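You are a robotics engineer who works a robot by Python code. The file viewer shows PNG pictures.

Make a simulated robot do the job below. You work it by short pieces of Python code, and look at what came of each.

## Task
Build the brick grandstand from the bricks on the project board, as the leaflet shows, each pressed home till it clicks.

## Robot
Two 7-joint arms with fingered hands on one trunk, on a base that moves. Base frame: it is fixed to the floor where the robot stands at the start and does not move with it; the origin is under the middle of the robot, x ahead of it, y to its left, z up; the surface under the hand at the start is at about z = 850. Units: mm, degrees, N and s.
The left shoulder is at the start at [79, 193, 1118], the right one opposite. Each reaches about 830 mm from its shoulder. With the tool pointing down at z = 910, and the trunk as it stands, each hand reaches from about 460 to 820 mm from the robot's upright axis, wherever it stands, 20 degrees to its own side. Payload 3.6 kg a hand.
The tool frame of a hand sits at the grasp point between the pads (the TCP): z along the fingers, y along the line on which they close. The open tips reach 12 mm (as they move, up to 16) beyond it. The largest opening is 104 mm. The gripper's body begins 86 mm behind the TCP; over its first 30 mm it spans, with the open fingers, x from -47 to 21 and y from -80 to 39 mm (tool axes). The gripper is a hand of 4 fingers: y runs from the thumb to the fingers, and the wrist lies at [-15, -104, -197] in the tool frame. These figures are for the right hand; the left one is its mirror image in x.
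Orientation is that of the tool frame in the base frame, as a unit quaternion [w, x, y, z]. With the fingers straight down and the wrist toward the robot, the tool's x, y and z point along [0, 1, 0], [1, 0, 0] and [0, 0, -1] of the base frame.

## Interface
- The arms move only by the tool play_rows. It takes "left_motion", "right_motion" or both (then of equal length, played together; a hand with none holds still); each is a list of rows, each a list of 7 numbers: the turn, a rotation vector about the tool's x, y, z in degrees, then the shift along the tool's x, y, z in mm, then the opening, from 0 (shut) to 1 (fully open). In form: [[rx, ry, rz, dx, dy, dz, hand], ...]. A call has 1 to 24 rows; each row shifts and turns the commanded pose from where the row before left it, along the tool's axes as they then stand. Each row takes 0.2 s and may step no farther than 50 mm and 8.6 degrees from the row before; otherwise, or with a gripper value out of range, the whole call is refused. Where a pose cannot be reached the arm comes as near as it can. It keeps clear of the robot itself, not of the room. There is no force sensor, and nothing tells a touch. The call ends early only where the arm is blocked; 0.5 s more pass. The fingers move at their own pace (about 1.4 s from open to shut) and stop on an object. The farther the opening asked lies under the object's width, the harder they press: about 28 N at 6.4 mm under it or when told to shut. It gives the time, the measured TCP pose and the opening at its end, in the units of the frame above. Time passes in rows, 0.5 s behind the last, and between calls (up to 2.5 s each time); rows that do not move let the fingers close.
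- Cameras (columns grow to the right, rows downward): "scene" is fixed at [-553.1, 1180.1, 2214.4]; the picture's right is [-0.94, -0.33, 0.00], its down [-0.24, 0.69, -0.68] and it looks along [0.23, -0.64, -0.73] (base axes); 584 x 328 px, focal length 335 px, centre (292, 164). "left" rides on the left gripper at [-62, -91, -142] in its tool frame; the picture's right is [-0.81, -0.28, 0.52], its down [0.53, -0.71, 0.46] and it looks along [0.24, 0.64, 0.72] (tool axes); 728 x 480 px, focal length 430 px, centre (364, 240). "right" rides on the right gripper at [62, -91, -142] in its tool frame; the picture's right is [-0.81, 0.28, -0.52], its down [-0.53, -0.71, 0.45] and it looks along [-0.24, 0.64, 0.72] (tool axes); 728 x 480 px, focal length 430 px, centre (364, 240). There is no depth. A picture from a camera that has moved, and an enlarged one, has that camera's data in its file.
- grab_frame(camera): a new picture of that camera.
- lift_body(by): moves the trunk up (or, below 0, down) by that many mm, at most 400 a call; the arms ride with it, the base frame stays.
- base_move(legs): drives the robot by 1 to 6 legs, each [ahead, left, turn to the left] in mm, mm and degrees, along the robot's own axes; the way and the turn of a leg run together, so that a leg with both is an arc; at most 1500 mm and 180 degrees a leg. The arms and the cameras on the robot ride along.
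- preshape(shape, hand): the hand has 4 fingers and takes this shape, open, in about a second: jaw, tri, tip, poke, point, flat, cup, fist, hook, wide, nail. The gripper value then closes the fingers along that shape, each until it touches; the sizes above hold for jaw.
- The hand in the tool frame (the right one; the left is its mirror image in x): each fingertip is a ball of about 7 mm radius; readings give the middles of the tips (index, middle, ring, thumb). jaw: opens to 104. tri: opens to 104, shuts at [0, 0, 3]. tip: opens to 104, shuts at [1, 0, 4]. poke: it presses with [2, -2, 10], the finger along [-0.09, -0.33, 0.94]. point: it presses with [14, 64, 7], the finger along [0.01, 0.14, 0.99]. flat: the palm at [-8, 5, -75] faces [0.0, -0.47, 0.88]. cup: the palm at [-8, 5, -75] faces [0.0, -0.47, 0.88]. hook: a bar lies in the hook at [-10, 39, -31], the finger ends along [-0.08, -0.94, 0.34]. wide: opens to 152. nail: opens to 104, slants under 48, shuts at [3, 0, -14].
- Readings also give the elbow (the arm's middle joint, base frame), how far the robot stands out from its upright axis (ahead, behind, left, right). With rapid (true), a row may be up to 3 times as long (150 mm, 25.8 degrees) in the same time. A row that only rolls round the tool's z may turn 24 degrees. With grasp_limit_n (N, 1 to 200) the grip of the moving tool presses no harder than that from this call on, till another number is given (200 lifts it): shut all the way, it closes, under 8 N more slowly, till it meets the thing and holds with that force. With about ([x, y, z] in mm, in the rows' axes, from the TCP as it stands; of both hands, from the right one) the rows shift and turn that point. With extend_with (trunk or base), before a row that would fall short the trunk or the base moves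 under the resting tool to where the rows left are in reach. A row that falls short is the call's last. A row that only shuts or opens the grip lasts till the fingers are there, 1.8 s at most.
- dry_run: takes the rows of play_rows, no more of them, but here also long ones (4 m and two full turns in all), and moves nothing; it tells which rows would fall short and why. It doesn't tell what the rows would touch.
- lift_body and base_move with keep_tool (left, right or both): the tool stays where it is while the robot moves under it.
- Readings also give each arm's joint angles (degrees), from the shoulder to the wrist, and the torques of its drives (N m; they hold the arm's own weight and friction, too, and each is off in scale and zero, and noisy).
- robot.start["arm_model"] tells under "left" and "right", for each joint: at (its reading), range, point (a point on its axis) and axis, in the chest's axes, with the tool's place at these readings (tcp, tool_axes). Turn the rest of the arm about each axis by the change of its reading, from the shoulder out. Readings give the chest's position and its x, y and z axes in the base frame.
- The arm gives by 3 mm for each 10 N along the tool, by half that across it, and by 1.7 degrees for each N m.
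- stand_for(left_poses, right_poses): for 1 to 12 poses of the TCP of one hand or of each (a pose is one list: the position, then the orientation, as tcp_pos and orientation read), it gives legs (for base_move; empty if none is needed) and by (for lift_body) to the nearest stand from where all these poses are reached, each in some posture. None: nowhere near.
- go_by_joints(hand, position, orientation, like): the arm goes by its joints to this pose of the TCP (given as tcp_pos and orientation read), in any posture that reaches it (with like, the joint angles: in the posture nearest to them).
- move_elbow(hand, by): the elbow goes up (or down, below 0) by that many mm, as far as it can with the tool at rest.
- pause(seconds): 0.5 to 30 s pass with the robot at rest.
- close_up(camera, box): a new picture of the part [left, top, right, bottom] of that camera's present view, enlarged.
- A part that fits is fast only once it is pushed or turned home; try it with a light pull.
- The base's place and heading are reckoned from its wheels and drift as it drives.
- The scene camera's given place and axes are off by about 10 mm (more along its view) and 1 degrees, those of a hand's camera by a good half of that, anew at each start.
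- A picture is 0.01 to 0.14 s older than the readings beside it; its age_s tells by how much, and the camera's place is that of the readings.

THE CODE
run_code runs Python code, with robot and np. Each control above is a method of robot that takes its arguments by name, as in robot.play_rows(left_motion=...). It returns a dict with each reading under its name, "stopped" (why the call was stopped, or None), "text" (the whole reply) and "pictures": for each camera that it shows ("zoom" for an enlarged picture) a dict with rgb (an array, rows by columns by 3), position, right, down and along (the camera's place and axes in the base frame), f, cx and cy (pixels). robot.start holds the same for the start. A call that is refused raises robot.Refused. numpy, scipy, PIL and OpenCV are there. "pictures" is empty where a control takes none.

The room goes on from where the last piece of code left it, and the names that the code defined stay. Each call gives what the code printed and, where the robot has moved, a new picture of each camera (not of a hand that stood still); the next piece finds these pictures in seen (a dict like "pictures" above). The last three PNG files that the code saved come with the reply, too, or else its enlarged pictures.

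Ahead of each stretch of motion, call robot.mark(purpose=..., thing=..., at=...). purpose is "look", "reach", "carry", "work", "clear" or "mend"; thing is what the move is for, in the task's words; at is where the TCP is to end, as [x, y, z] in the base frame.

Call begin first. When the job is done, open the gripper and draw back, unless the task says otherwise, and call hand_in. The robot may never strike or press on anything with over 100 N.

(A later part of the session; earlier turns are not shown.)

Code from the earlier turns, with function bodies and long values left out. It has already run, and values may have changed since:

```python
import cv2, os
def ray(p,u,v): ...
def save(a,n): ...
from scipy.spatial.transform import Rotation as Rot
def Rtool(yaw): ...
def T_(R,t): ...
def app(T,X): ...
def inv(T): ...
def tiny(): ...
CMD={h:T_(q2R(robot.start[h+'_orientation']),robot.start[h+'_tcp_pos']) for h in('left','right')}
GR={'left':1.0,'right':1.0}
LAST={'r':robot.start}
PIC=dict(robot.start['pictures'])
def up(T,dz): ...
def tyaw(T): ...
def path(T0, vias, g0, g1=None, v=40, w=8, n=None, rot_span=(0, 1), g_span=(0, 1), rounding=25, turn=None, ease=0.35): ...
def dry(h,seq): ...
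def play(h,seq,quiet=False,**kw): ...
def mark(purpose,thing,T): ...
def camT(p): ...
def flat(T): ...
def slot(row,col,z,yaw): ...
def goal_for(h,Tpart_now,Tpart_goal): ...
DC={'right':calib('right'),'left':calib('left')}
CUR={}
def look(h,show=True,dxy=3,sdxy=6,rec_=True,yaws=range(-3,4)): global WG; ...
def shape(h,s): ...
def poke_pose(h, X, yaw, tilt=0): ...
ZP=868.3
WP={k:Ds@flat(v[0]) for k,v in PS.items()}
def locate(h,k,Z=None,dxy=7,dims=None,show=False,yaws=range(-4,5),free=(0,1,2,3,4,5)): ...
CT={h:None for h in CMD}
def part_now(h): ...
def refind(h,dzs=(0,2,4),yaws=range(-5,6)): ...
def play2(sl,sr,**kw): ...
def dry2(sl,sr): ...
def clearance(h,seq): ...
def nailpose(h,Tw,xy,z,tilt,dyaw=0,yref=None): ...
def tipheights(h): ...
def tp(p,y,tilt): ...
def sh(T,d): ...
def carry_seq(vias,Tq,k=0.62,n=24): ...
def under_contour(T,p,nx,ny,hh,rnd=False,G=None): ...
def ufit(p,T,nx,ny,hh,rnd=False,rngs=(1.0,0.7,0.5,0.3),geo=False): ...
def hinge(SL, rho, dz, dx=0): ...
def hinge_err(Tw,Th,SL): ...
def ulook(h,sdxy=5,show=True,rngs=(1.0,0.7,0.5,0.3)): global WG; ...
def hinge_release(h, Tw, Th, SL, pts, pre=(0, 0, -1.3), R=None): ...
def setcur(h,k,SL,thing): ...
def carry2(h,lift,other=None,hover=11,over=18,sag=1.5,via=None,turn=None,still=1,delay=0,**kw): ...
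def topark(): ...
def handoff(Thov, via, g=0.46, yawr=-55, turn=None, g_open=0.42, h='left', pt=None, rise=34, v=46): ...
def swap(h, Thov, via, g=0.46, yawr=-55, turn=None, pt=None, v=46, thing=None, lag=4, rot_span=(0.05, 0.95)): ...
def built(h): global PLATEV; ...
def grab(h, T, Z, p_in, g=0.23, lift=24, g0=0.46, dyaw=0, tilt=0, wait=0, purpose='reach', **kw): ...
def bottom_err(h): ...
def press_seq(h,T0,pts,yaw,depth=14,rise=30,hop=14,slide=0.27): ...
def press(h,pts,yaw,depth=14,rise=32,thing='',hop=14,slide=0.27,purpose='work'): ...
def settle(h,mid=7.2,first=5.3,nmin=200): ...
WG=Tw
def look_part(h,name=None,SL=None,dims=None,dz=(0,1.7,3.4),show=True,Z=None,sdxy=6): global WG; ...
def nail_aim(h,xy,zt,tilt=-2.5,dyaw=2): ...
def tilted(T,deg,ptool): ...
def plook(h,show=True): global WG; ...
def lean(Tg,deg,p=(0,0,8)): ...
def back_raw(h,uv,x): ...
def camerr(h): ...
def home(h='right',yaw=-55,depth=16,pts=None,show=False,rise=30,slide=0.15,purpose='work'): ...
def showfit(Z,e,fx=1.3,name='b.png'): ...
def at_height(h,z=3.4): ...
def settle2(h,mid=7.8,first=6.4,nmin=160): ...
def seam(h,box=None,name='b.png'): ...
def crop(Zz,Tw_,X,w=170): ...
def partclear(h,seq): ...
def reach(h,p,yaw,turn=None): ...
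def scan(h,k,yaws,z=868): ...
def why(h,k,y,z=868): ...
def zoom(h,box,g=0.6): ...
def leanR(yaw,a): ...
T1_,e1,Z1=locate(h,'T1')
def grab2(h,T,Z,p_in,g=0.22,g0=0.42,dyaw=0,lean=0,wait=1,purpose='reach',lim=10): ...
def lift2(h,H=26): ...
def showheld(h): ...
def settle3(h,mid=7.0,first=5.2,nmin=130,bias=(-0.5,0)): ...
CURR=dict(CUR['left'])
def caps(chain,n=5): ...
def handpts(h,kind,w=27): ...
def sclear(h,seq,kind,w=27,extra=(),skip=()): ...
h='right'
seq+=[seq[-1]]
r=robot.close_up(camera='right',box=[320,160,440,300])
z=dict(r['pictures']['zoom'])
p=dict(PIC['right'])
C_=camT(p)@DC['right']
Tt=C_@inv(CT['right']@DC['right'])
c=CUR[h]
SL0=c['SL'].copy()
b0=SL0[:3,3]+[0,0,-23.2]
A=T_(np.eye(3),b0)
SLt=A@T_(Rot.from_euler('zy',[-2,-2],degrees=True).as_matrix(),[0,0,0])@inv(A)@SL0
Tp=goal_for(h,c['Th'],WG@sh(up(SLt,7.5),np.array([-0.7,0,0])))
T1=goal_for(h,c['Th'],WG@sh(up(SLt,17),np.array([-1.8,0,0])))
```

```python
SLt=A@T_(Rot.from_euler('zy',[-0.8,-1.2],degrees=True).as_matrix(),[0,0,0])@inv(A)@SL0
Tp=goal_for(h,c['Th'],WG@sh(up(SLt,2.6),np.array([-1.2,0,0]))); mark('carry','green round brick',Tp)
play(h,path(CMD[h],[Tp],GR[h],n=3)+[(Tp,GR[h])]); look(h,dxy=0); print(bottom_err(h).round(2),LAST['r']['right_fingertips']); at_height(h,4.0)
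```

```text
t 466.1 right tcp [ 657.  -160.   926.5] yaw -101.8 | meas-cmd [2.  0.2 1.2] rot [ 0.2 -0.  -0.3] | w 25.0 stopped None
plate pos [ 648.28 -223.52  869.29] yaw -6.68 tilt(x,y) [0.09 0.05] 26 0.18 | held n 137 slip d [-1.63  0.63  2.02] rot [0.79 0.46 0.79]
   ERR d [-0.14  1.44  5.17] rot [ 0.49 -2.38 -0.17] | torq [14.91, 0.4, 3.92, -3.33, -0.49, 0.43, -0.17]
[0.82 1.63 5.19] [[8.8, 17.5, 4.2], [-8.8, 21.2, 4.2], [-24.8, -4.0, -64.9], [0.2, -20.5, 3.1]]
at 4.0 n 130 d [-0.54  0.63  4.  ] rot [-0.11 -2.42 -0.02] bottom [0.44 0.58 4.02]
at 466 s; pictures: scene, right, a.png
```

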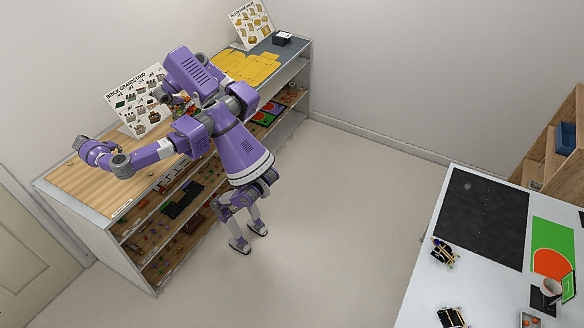

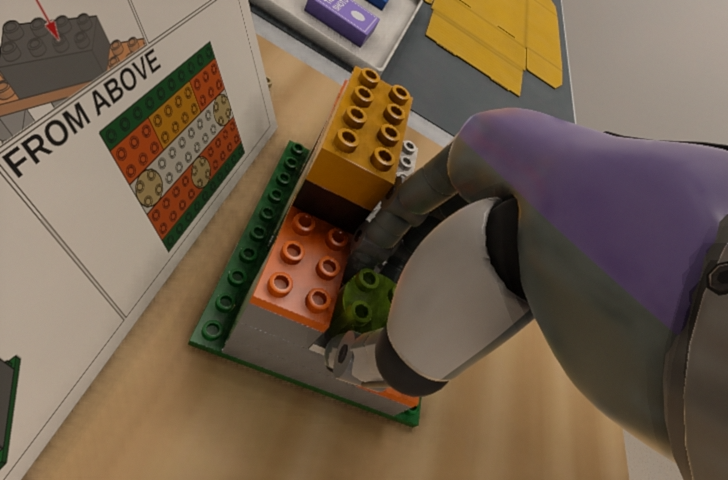

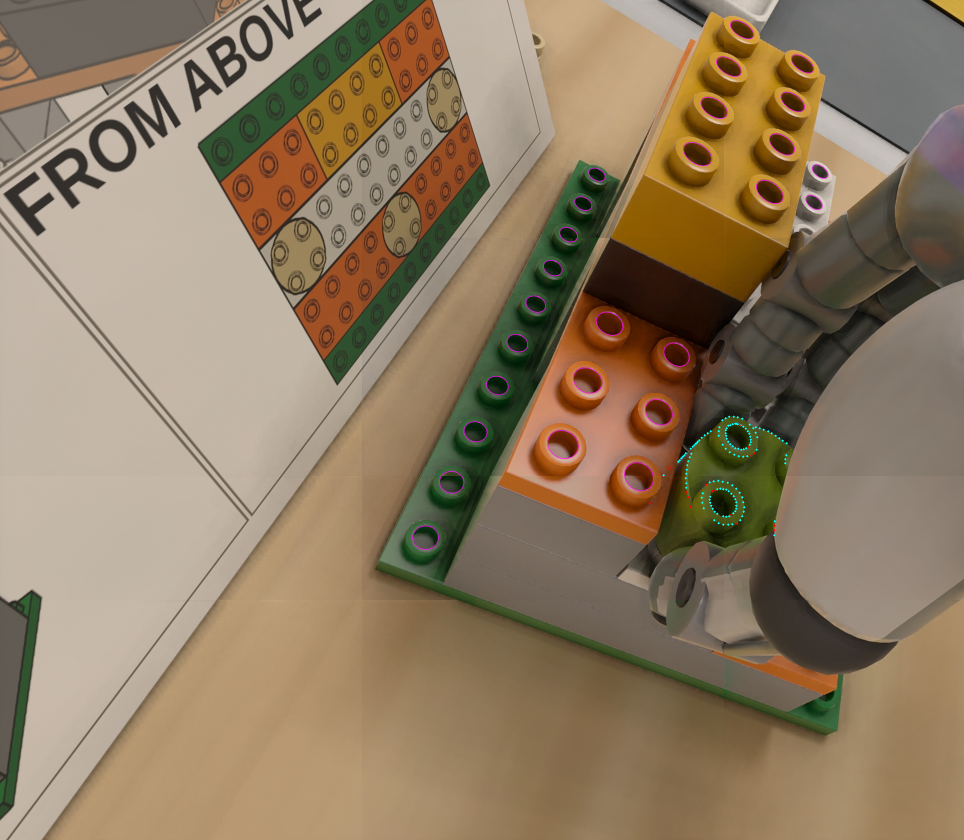

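```python
T0=CMD[h]; g=0.38; W=flat(WG); W[2,3]=ZP; fx=W[:3,0]
Tpk=up(poke_pose(h,app(W,c['SL'][:3,3]+[-4,0,0])+[0,0,2.85],-112),34)
T1=sh(up(T0,8),-3*fx); T2=sh(up(T0,24),-4*fx)
seq=[(T0,g),(sh(up(T0,1),-1.5*fx),g),(T1,g),(T2,g)]+path(T2,[Tpk],g,n=3)
print(sclear(h,seq,'tri',w=39),sclear(h,[(Tpk,1),(sh(up(Tpk,-34),4*fx),1)],'poke'),clearance(h,seq)); t=dry(h,seq)['text']; print(t[:30])
if t.startswith('every'):
    mark('clear','green round brick',Tpk); play(h,seq,grasp_limit_n=200); Tw,T=look_part(h,dz=(3.4,4.0),show=True)
```

```text
['W 1', 'W 2', 'K 5', 'Y 6', 'Y 8', 'Y 11', 'Y 14'] ['Y 30', 'O2 10'] leaflet 102 wall 224
every row is in reach
right fi
t 468.7 right tcp [ 652.1 -153.5  975.1] yaw -112.0 | meas-cmd [0.7 1.5 2.5] rot [ 0.2 -0.  -0. ] | w 40.2 stopped None
plate pos [ 647.1  -226.2   868.88] yaw -6.55 tilt(x,y) [0.09 0.05] 34 0.19 | part n 258  ERR d [-0.85  0.05  3.17] rot [-0.5  -1.58 -0.01]
at 469 s; pictures: scene, right, a.png
```

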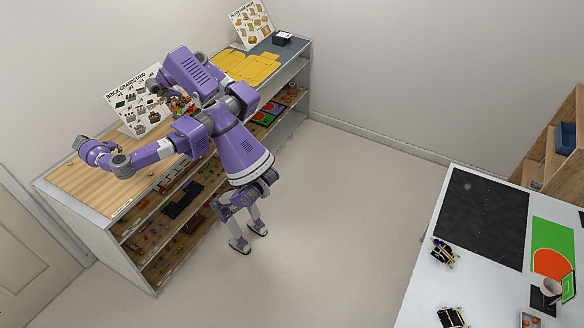

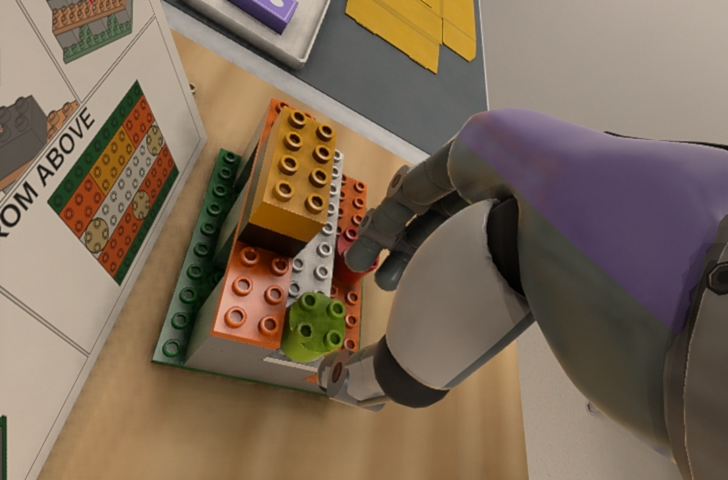

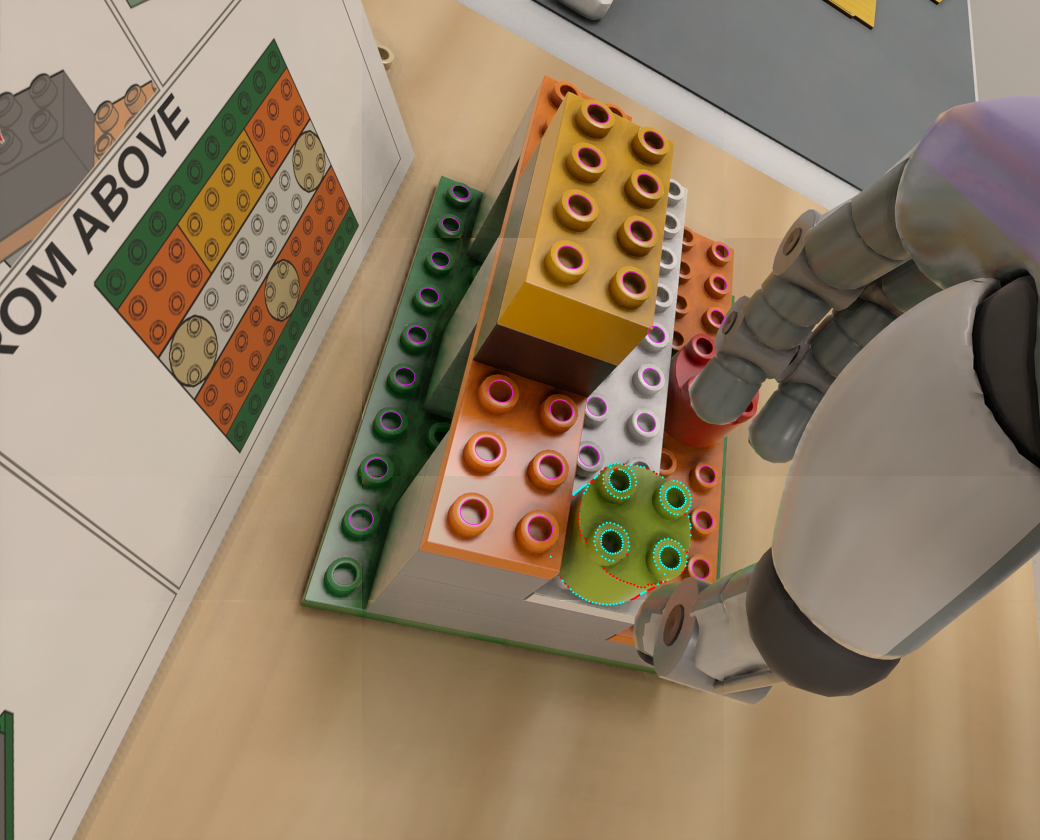

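```python
mark('work','green round brick',up(CMD[h],-34)); shape(h,'poke'); look_part(h,dz=(3.2,),show=False)
ok=home('right',yaw=-112,depth=16,slide=0.05,pts=[[0.0,64.6,64]],show=True)
```

```text
poke 0.0 [[2.0, 6.9, 5.2], [-8.6, -4.2, -40.1], [-25.3, -7.0, -50.1], [10.2, 0.8, -38.3]] None
plate pos [ 646.77 -225.53  867.86] yaw -6.55 tilt(x,y) [0.11 0.02] 33 0.12 | part n 234  ERR d [-0.9   0.    3.06] rot [-0.56 -1.39  0.06]
t 472.4 right tcp [ 653.2 -161.9  939.3] yaw -112.3 | meas-cmd [-0.2 -2.4 17.1] rot [-0.4 -0.9 -0.3] | w 0.0 stopped None
F [-4.  -6.9 33. ] [2.4, -3.0, 2.6]
plate pos [ 645.97 -227.02  868.55] yaw -6.67 tilt(x,y) [0.06 0.18] 31 0.17 | part n 219  ERR d [-0.27 -0.25 -0.54] rot [-0.05  0.38 -0.01]
NOT seated
at 474 s; pictures: scene, right, _.png, a.png
```

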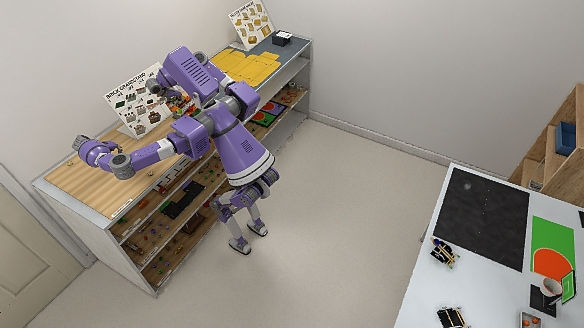

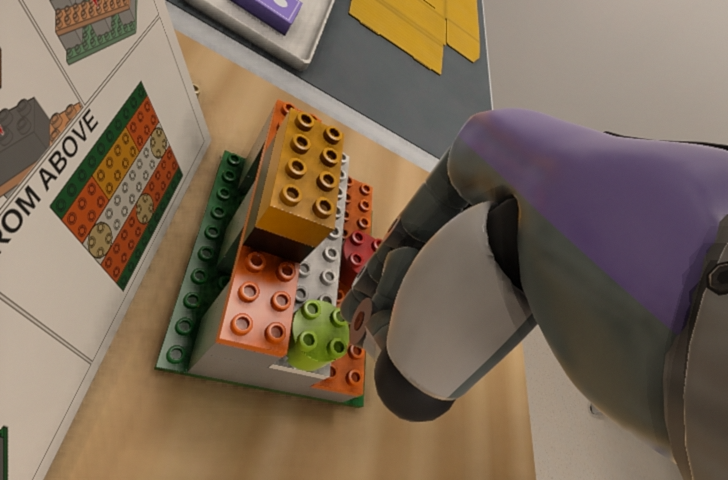

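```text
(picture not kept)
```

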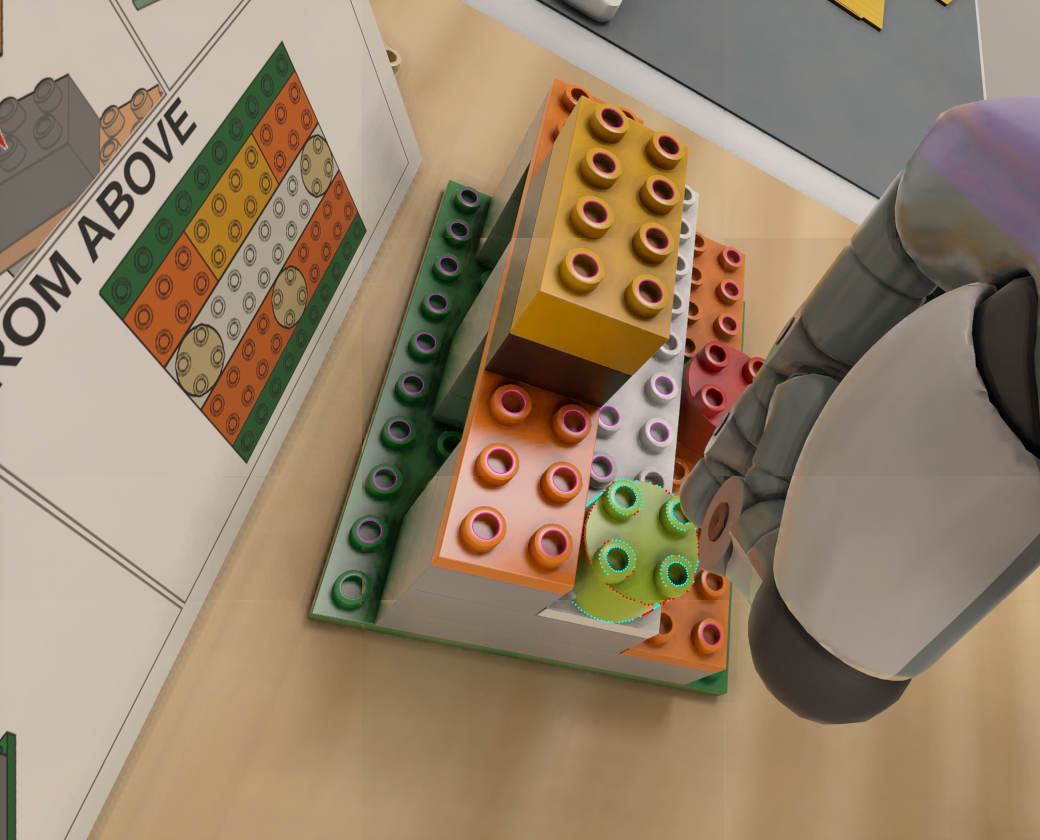

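```python
seam(h); built(h); CUR[h]=dict(CURR); c=CUR[h]; W=flat(WG); W[2,3]=ZP
Tp=poke_pose(h,app(W,c['SL'][:3,3])+[0,0,2.85],-90); Ta=up(Tp,30)
seq=path(CMD[h],[up(Tp,46)[:3,3],Ta],1.0,v=26,rounding=20); print(len(seq),sclear(h,seq+[(Tp,1)],'poke'))
t=dry(h,seq)['text']
if t.startswith('every'): mark('reach','red round brick',Tp); play(h,seq); look_part(h,dz=(3.2,3.9),show=True)
```

```text
[(208, 'd [-0.    0.    0.04] rot [ 0.19  0.19 -0.  ]'), (209, 'd [-0.    0.    0.04] rot [ 0.15  0.23 -0.  ]'), (207, 'd [-0.01  0.    0.04] rot [0.1  0.26 0.  ]')]
4 ['Y 20', 'Y 27', 'Y 37', 'W 31', 'W 11']
t 474.8 right tcp [ 615.4 -219.4  951.1] yaw -90.2 | meas-cmd [ 3.2 -0.1  1.7] rot [-0.   0.1 -0.2] | w 0.0 stopped None
plate pos [ 647.26 -227.28  868.56] yaw -6.67 tilt(x,y) [0.05 0.08] 44 0.19 | part n 202  ERR d [ 0.32 -0.09  2.94] rot [-0.81  0.94  0.03]
at 475 s; pictures: scene, right, b.png, a.png
```

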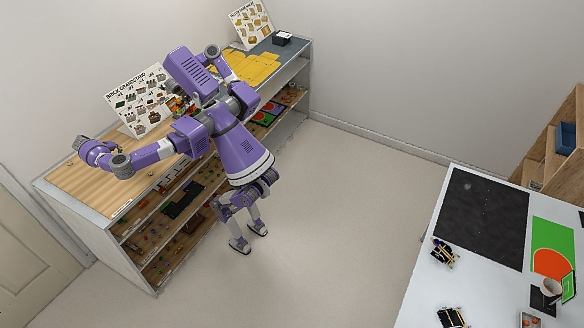

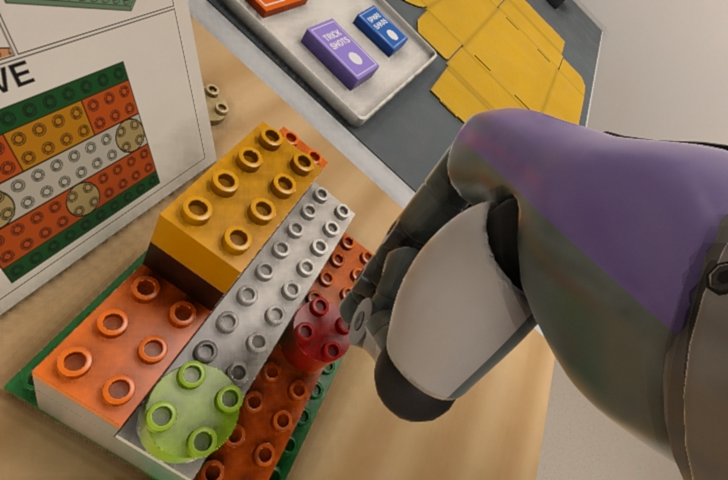

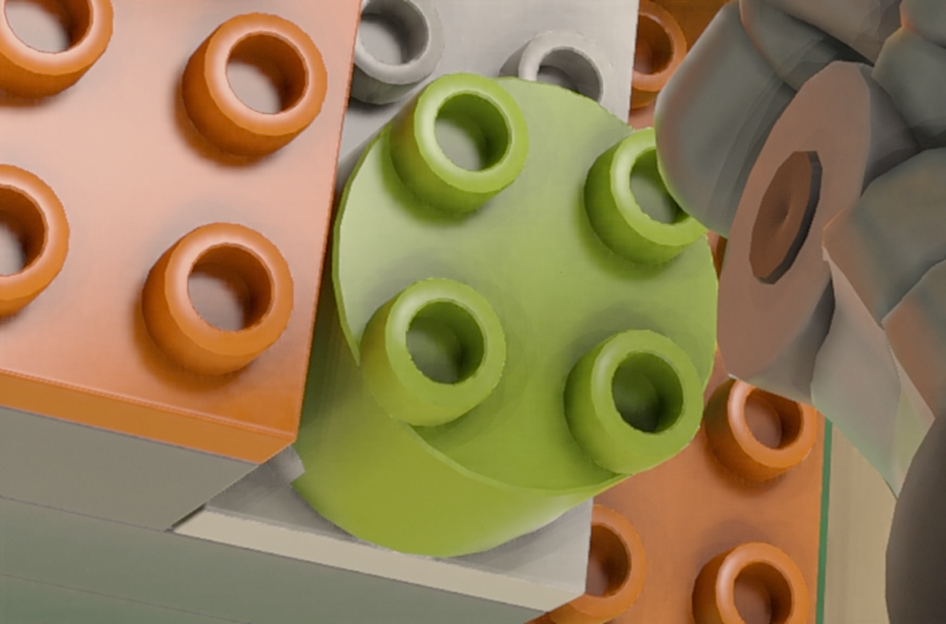

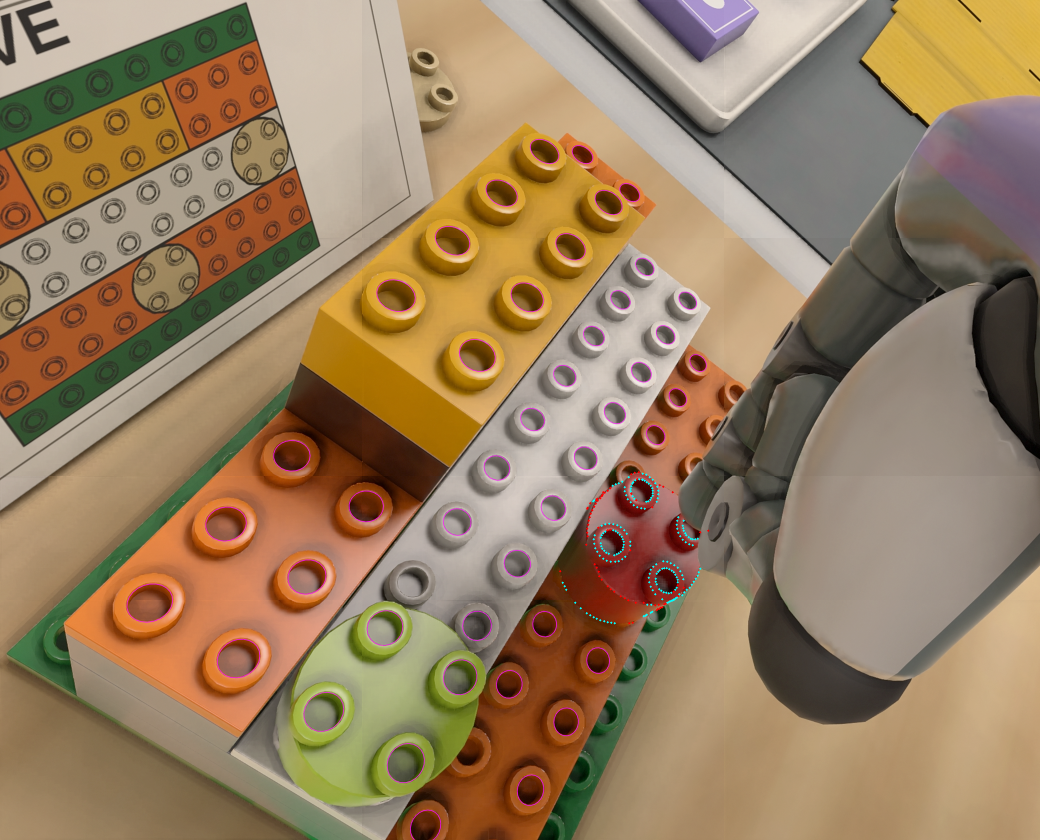

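```python
ok=home('right',yaw=-90,depth=16,slide=0.05,pts=[[-33.2,0.6,44.8]],show=False); seam(h)
```

```text
t 476.9 right tcp [ 613.  -221.9  920. ] yaw -90.3 | meas-cmd [ 0.8 -2.9 17.7] rot [-0.6 -0.8 -0.3] | w 0.0 stopped None
F [-4.2 -7.4 33.2] [2.4, -3.1, 2.1]
plate pos [ 647.8  -225.54  868.85] yaw -6.61 tilt(x,y) [ 0.14 -0.01] 46 0.22 | part n 225  ERR d [ 0.07 -0.3  -0.6 ] rot [-0.19  0.3  -0.04]
NOT seated
[(154, 'd [-0.    0.   -0.22] rot [-0.51 -0.27 -0.  ]'), (152, 'd [ 0.   -0.   -0.22] rot [-0.54 -0.23 -0.  ]'), (146, 'd [ 0.01  0.   -0.2 ] rot [-0.32 -0.46 -0.  ]')]
at 478 s; pictures: scene, _.png, b.png
```

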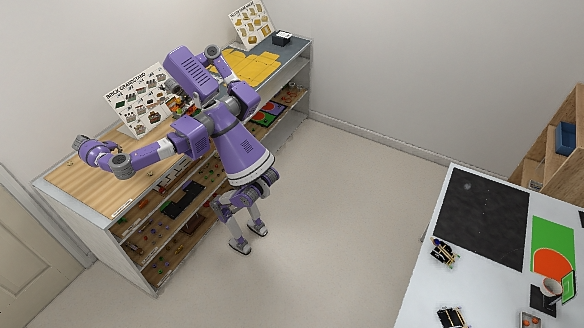

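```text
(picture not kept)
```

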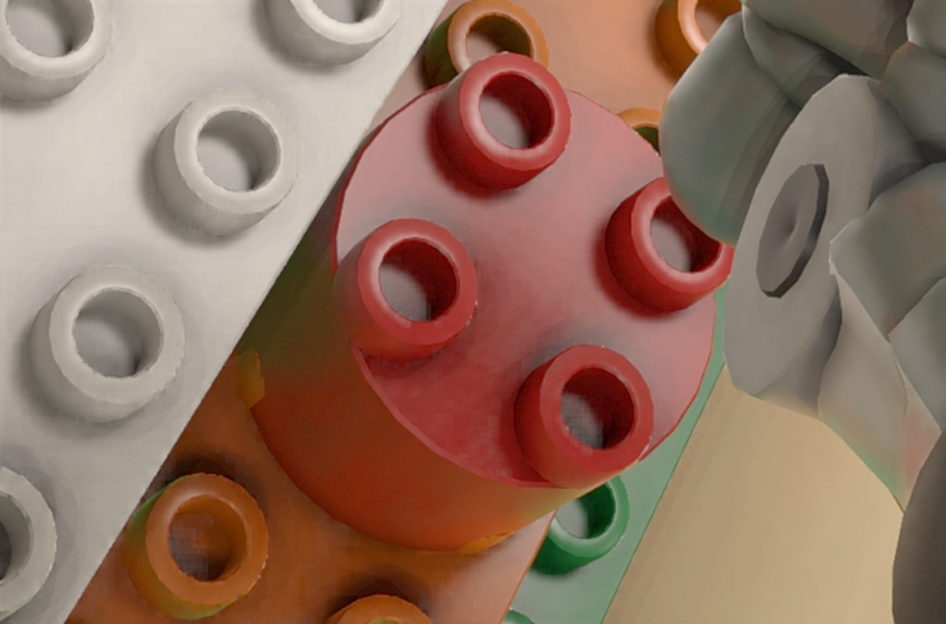

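```python
built('right'); h='left'; setcur(h,'Pr',slot(3.5,8.5,64.0,-90),'purple round brick')
T,e,Z=locate(h,'Pr')
r=grab2(h,T,Z,[0.5,-0.8,-13],dyaw=-7,lean=2)
if r is not None and 23<r['left_grip_width']<34: lift2(h)
```

```text
Pr pos [764.12 299.58 881.65] yaw -4.04 tilt(x,y) [-0.01  0.11] studs 4 edges 271 moved [-0.9 -0.5  0.6]
leaflet 157 wall 240 yaw -100.7
t 480.3 left tcp [761.2 296.1 870.1] yaw -100.8 | meas-cmd [-1.3 -3.   6.7] rot [-0.7  0.2 -0.1] | w 29.8 stopped None
[[-8.3, 22.5, 4.0], [8.8, 21.8, 4.3], [24.3, -7.0, -61.4], [-0.8, -17.8, 2.0]]
refind n 173 d [ 2.88 -1.5  -2.06] rot [-0.18  2.21  3.49] in tool [ -0.1   2.2 -11. ]
t 481.8 w 27.9 idx [-7.8, 22.0, 3.0] th [0.7, -20.3, 1.5] ring z -66.4 [[-7.8, 22.0, 3.0], [9.3, 20.5, 4.0], [26.1, -4.0, -66.4], [0.7, -20.3, 1.5]]
refind n 174 d [-0.27  1.8  -1.75] rot [-0.81 -1.91 -2.13] in tool [ 1.5  1.6 -9.2]
at 482 s; pictures: scene, left, a.png
```

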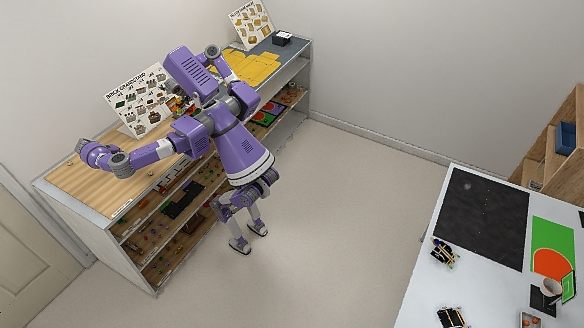

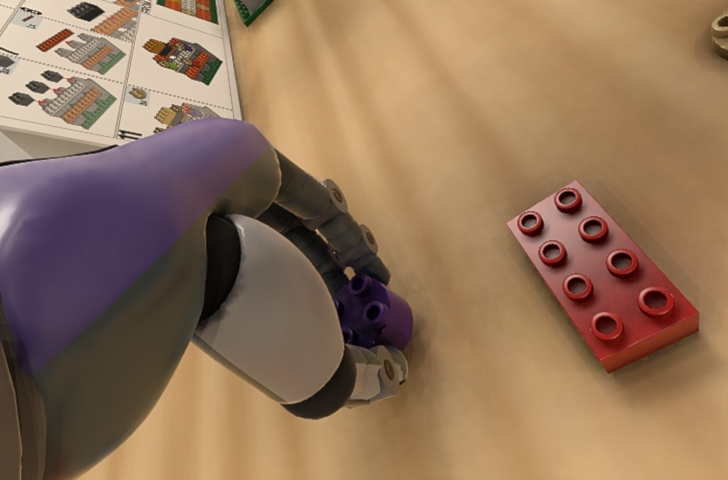

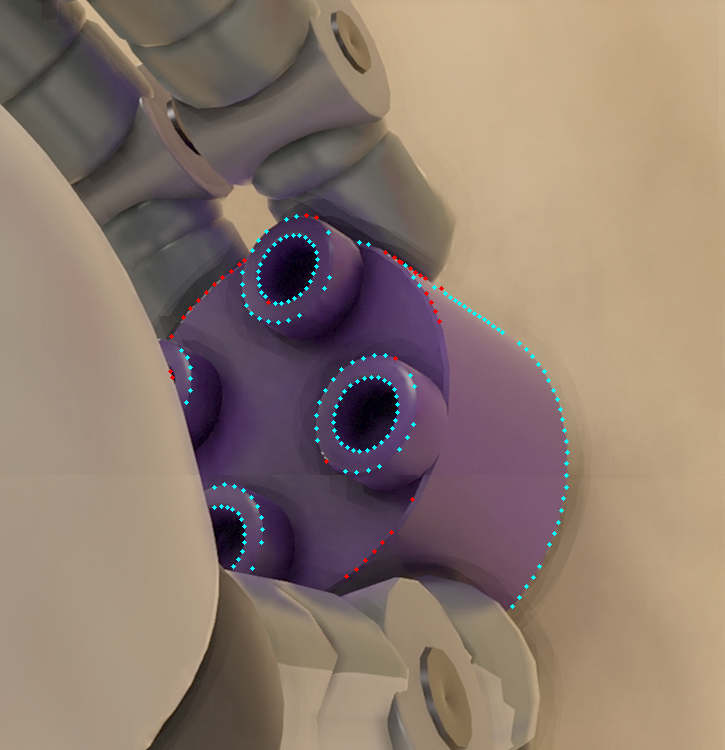

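```python
c=CUR[h]; W=flat(WG); W[2,3]=ZP; Tn=part_now(h)
Tp=goal_for(h,Tn,W@c['SL']); Tv=goal_for(h,Tn,W@sh(up(c['SL'],18),np.array([-3,0,0.]))); print(Tp[:3,3].round(1),tyaw(Tp))
vias=[[745,250,935],[625,-40,962],[603,-210,962],[618,-280,960],up(Tv,8)[:3,3],Tv]
seq=path(CMD[h],vias,GR[h],v=47,w=8.4,rounding=50,rot_span=(0.1,0.7)); seq=seq[:-1]+path(seq[-2][0],[Tv],GR[h],n=2); seq+=[seq[-1]]
PARK2=T_(Rtool(-55),np.array([575,-440,962.]))
sr=path(CMD['right'],[[608,-260,968],PARK2],1.0,v=35); 
print(len(seq),len(sr),clearance(h,seq),sclear(h,seq[8:]+[(up(Tp,3.4),0)],'tri'),sclear('right',sr,'poke')); print(dry2(seq+[(up(Tp,2),GR[h])],sr)[:200]); tiny()
```

```text
[ 639.8 -287.4  923.1] -105.00017063584247
19 8 leaflet 86 wall 242 ['Gr 87', 'Gr 56', 'Gr 32', 'Gr 32', 'Gr 33', 'Y 32', 'Y 28', 'Y 13', 'Y 9', 'Y 5', 'Y 5', 'Y 1'] ['Rr 33', 'Y 43', 'W 48', 'W 59', 'W 81', 'W 109', 'W 129', 'W 140']
every row is in reach
left fingertips at the last pose, as now bent (base frame): [[623.0, -305.0, 925.0], [640.0, -309.0, 924.0], [659.0, -288.0, 995.0], [642.0, -268.0, 926.0]]
right fingertips at t
at 482 s; pictures: scene, _.png
```

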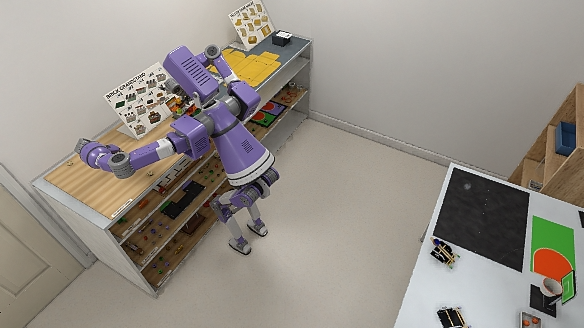

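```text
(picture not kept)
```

```python
mark('carry','purple round brick',Tp); r=play2(seq,sr); refind(h); look(h,dxy=0); print(bottom_err(h).round(2),LAST['r']['left_fingertips'])
```

```text
t 486.0 left tcp [ 631.6 -286.2  944.1] yaw -105.1 | meas-cmd [-5.3  0.8  3. ] rot [-0.1  0.2 -0.1] | w 27.5 stopped None
t 486.0 right tcp [ 571.5 -440.   962.7] yaw -55.1 | meas-cmd [-3.5  0.   0.7] rot [ 0.   0.3 -0.1] | w 0.0 stopped None
refind n 173 d [ 0.42  0.13 -0.19] rot [ 0.3   0.18 -0.11] in tool [ 1.7  2.  -8.9]
plate pos [ 649.26 -227.69  869.64] yaw -6.69 tilt(x,y) [0.16 0.08] 22 0.21 | held n 180 slip d [-0.04 -0.01  0.04] rot [-0.02  0.03  0.02]
   ERR d [-7.24  0.76 20.68] rot [ 0.16 -0.34 -0.07] | torq [16.18, 0.12, 6.45, -0.96, 0.27, 0.67, -0.04]
[-7.11  0.82 20.68] [[-9.2, 19.6, 4.3], [8.4, 20.8, 4.8], [26.1, -4.0, -66.4], [-0.2, -19.2, 2.2]]
at 486 s; pictures: scene, right, left, a.png
```

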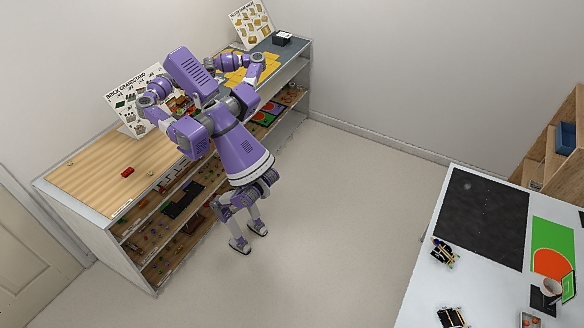

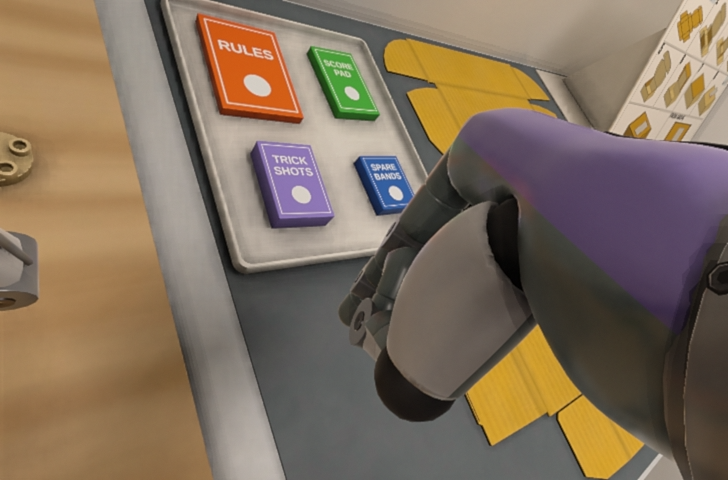

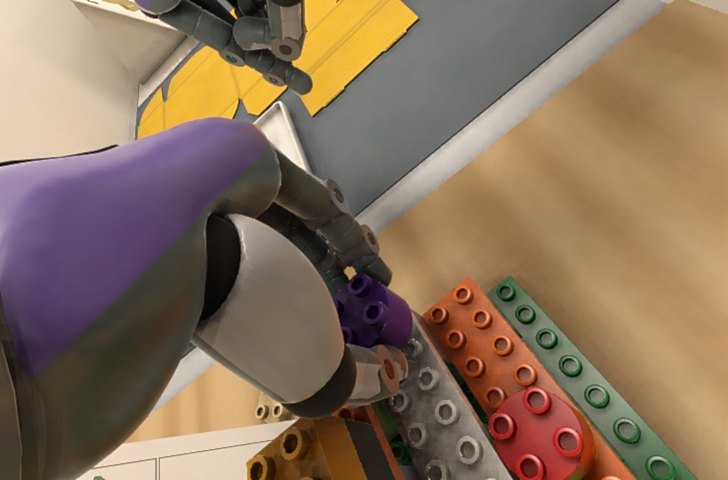

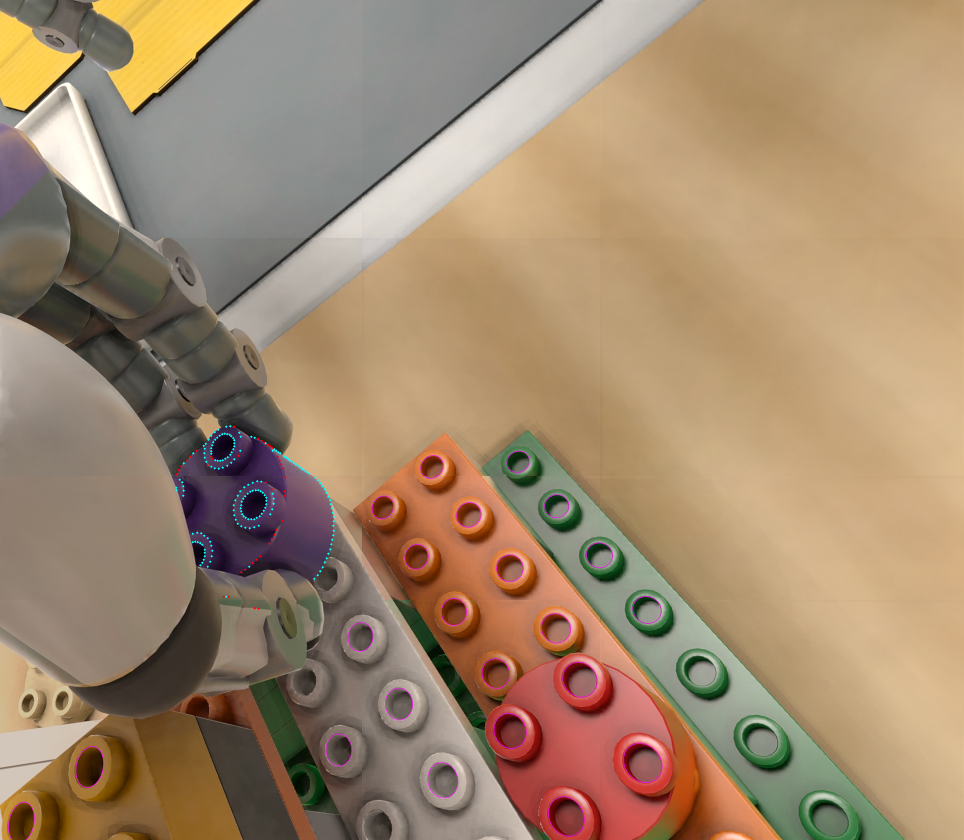

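```python
print(settle3('left',mid=7.5,bias=(-1.8,0)))
```

```text
t 487.1 left tcp [ 637.3 -288.4  929.1] yaw -105.1 | meas-cmd [-4.8  0.1  1.2] rot [ 0.2 -0.2 -0.1] | w 27.5 stopped None
plate pos [ 650.37 -227.71  869.51] yaw -6.73 tilt(x,y) [0.   0.02] 22 0.29 | held n 166 slip d [-0.39 -0.18  0.47] rot [0.03 0.35 0.15]
   ERR d [-2.57 -0.23  6.44] rot [ 0.55 -0.28  0.03] | torq [16.88, 0.8, 6.62, -0.69, 0.29, 0.59, 0.02]
[-2.46 -0.01  6.44]
t 488.1 left tcp [ 640.5 -287.5  925.3] yaw -105.1 | meas-cmd [-4.1  1.2  2.1] rot [-0.2  0.  -0.1] | w 27.5 stopped None
plate pos [ 648.68 -227.01  868.69] yaw -6.60 tilt(x,y) [0.1  0.02] 22 0.34 | held n 175 slip d [ 0.43  0.18 -0.53] rot [-0.2  -0.46 -0.21]
   ERR d [0.6  0.74 3.71] rot [-0.64  0.39 -0.26] | torq [15.95, -0.58, 5.37, -0.84, 0.22, 0.36, 0.01]
[0.45 0.48 3.71]
at 3.4 n 173 d [0.71 0.5  3.4 ] rot [-0.62  0.48 -0.28] bottom [0.52 0.25 3.4 ]
at 4.0 n 171 d [0.5  0.97 4.  ] rot [-0.58  0.31 -0.22] bottom [0.37 0.74 4.  ]
False
at 488 s; pictures: scene, left, _.png, a.png
```

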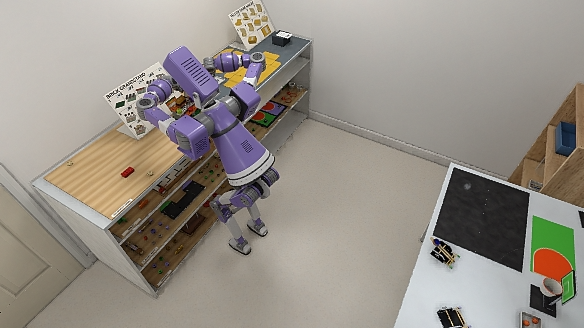

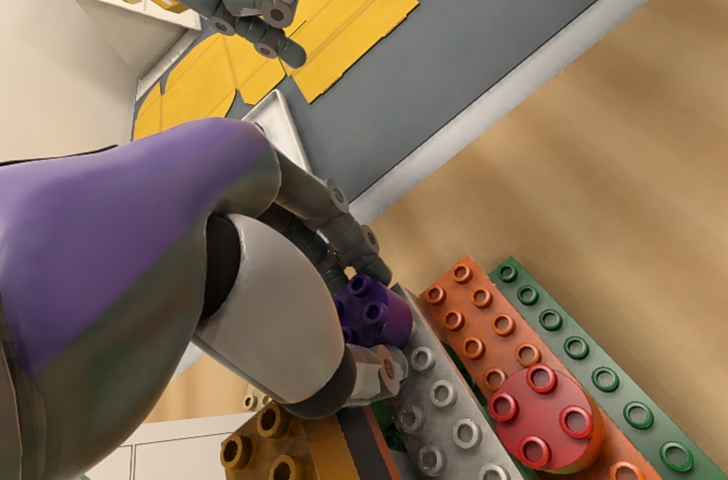

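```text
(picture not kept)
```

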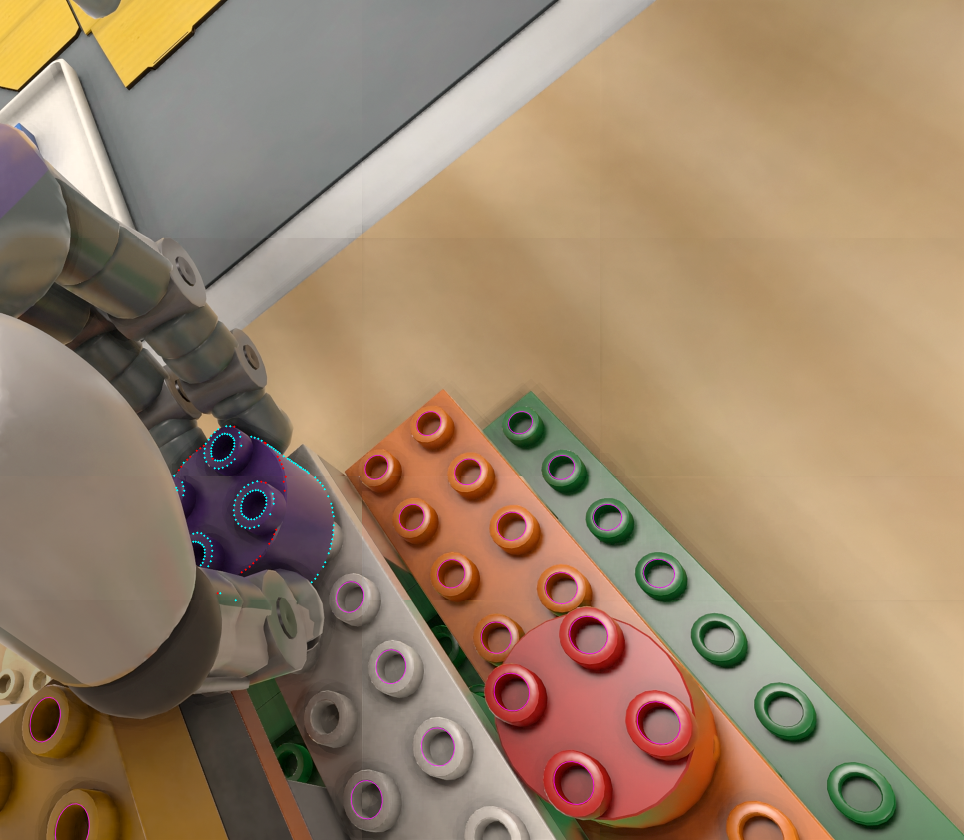

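```python
h='left'; T0=CMD[h]; g=0.38; fx=flat(WG)[:3,0]
seq=[(T0,g),(sh(up(T0,6),-1.5*fx),g),(sh(up(T0,20),-3*fx),g),(sh(up(T0,32),-6*fx),g)]
mark('clear','purple round brick',seq[-1][0]); play(h,seq,grasp_limit_n=200,quiet=True)
WP['T1']=flat(T1_); R=Rtool(-90.3); Thov=T_(R,np.array([569.8,297.9,912.0])-R@np.array([-1.8,-4,0.]))
T0=CMD[h]; s1=path(T0,[[600,-255,966],[590,-100,966],[575,230,945],Thov],g,0.42,v=46,rounding=50)
c=CUR['right']=dict(CUR[h]); W=flat(WG); W[2,3]=ZP
Tpk=up(poke_pose('right',app(W,c['SL'][:3,3])+[0,0,2.85],-45),30)
s2=path(CMD['right'],[up(Tpk,8)[:3,3],Tpk],1.0,v=35); s2=[(CMD['right'],1.0)]*max(5,len(s1)-len(s2))+s2
print(len(s1),len(s2),sclear(h,s1[:8],'tri',39),sclear('right',s2[-4:]+[(up(Tpk,-33),1)],'poke')); t=dry2(s1,s2); print(t[:100])
if t.startswith('every'):
    mark('reach','tan round plate',Thov); play2(s1,s2); look_part('right',dz=(3.2,3.9),show=True); at_height('right',3.4); at_height('right',4.0)
```

```text
16 16 ['Y 22', 'Y 36', 'Gr 43', 'Rr 47', 'Gr 51', 'Gr 66', 'Gr 93', 'Gr 128'] ['O2 71', 'O2 49', 'Y 39', 'Y 28', 'O2 11']
every row is in reach
left fingertips at the last pose, as now bent (base frame): [[561.0, 268.0, 91
t 493.9 left tcp [566.7 296.8 914.7] yaw -90.8 | meas-cmd [-4.9  2.9  2.7] rot [-0.2  0.1 -0.5] | w 42.1 stopped None
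t 493.9 right tcp [ 639.8 -288.5  972.7] yaw -45.4 | meas-cmd [2.7 0.7 4.1] rot [ 0.1  0.1 -0.4] | w 0.0 stopped None
plate pos [ 650.66 -225.53  869.48] yaw -6.48 tilt(x,y) [-0.05 -0.06] 37 0.27 | part n 270  ERR d [-0.14 -0.51  3.62] rot [ 0.74 -0.59 -0.04]
at 3.4 n 269 d [-0.09 -0.63  3.4 ] rot [ 0.77 -0.52 -0.04] bottom [ 0.12 -0.32  3.4 ]
at 4.0 n 273 d [-0.21 -0.29  4.  ] rot [ 0.68 -0.68 -0.02] bottom [ 0.07 -0.01  4.  ]
at 494 s; pictures: scene, right, left, a.png
```

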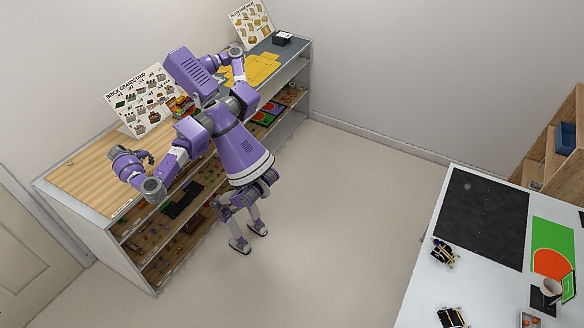

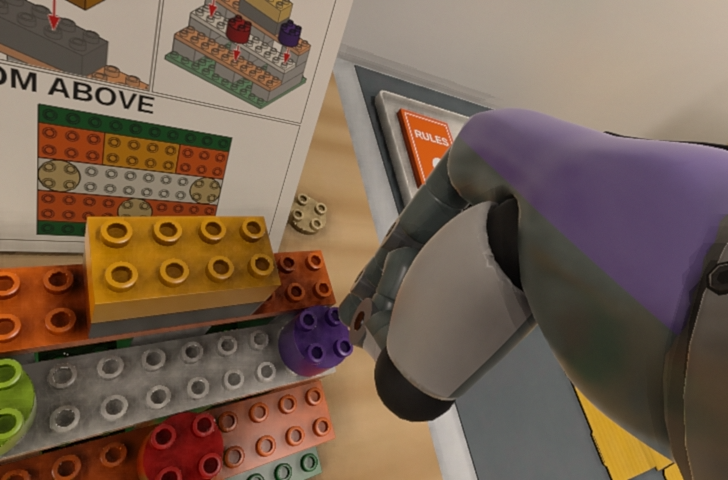

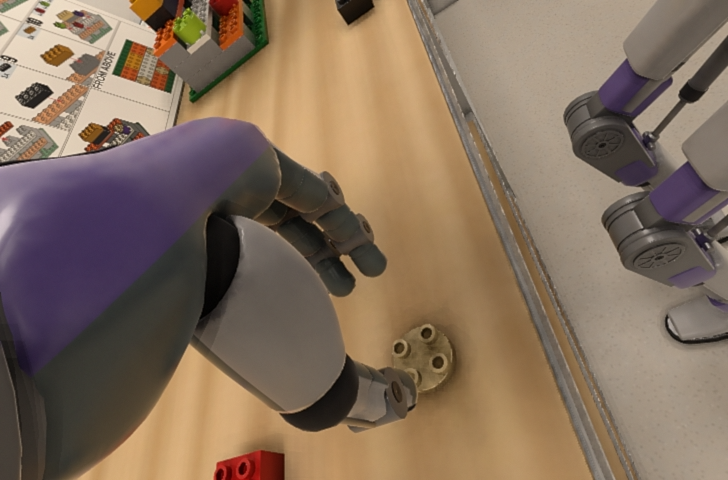

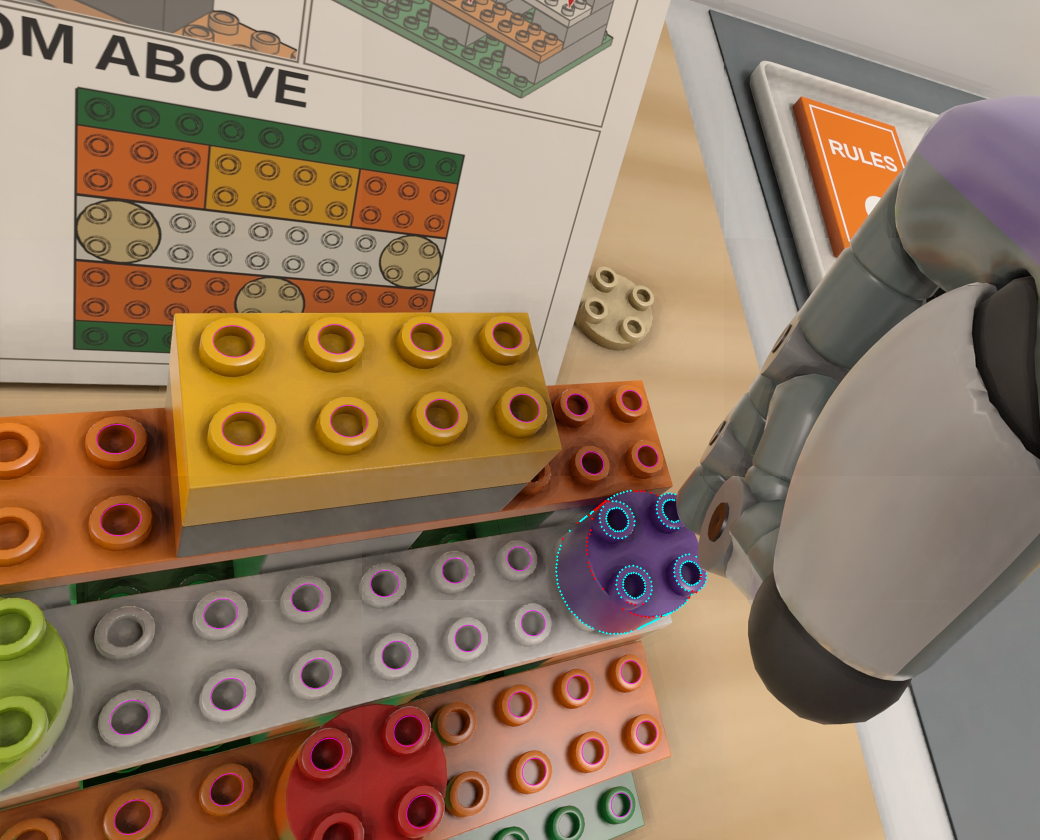

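```python
ok=home('right',yaw=-45,depth=16,slide=0.05,pts=[[-1.0,-63.0,64]],show=False); seam('right')
```

```text
t 495.9 right tcp [ 640.  -288.2  937.9] yaw -45.6 | meas-cmd [ 4.1 -1.3 18.5] rot [ 0.  -1.2 -0.6] | w 0.0 stopped None
F [ 2.3 -7.8 30.6] [3.2, -3.7, 2.3]
plate pos [ 647.55 -223.55  867.75] yaw -6.45 tilt(x,y) [ 0.02 -0.04] 46 0.27 | part n 227  ERR d [ 0.02 -0.03 -0.1 ] rot [-0.43 -0.18 -0.1 ]
seated
[(229, 'd [-0.    0.   -0.04] rot [-0.42 -0.25 -0.  ]'), (230, 'd [ 0.   -0.   -0.05] rot [-0.42 -0.26 -0.  ]'), (228, 'd [ 0.    0.   -0.04] rot [-0.42 -0.25 -0.  ]')]
at 497 s; pictures: scene, right, _.png, b.png
```

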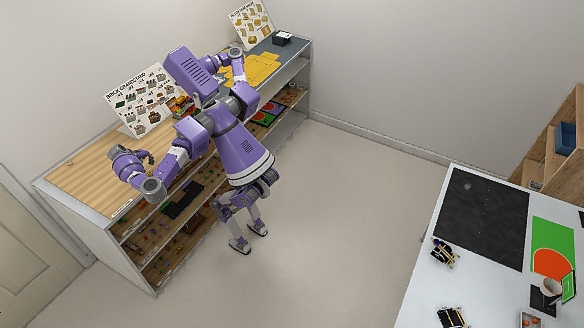

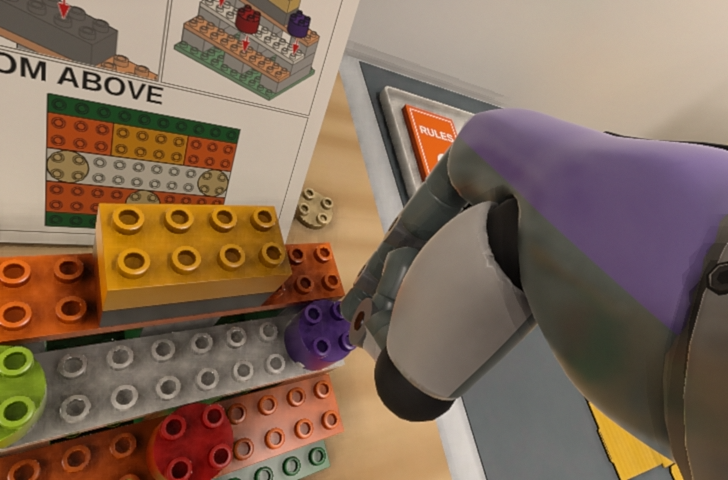

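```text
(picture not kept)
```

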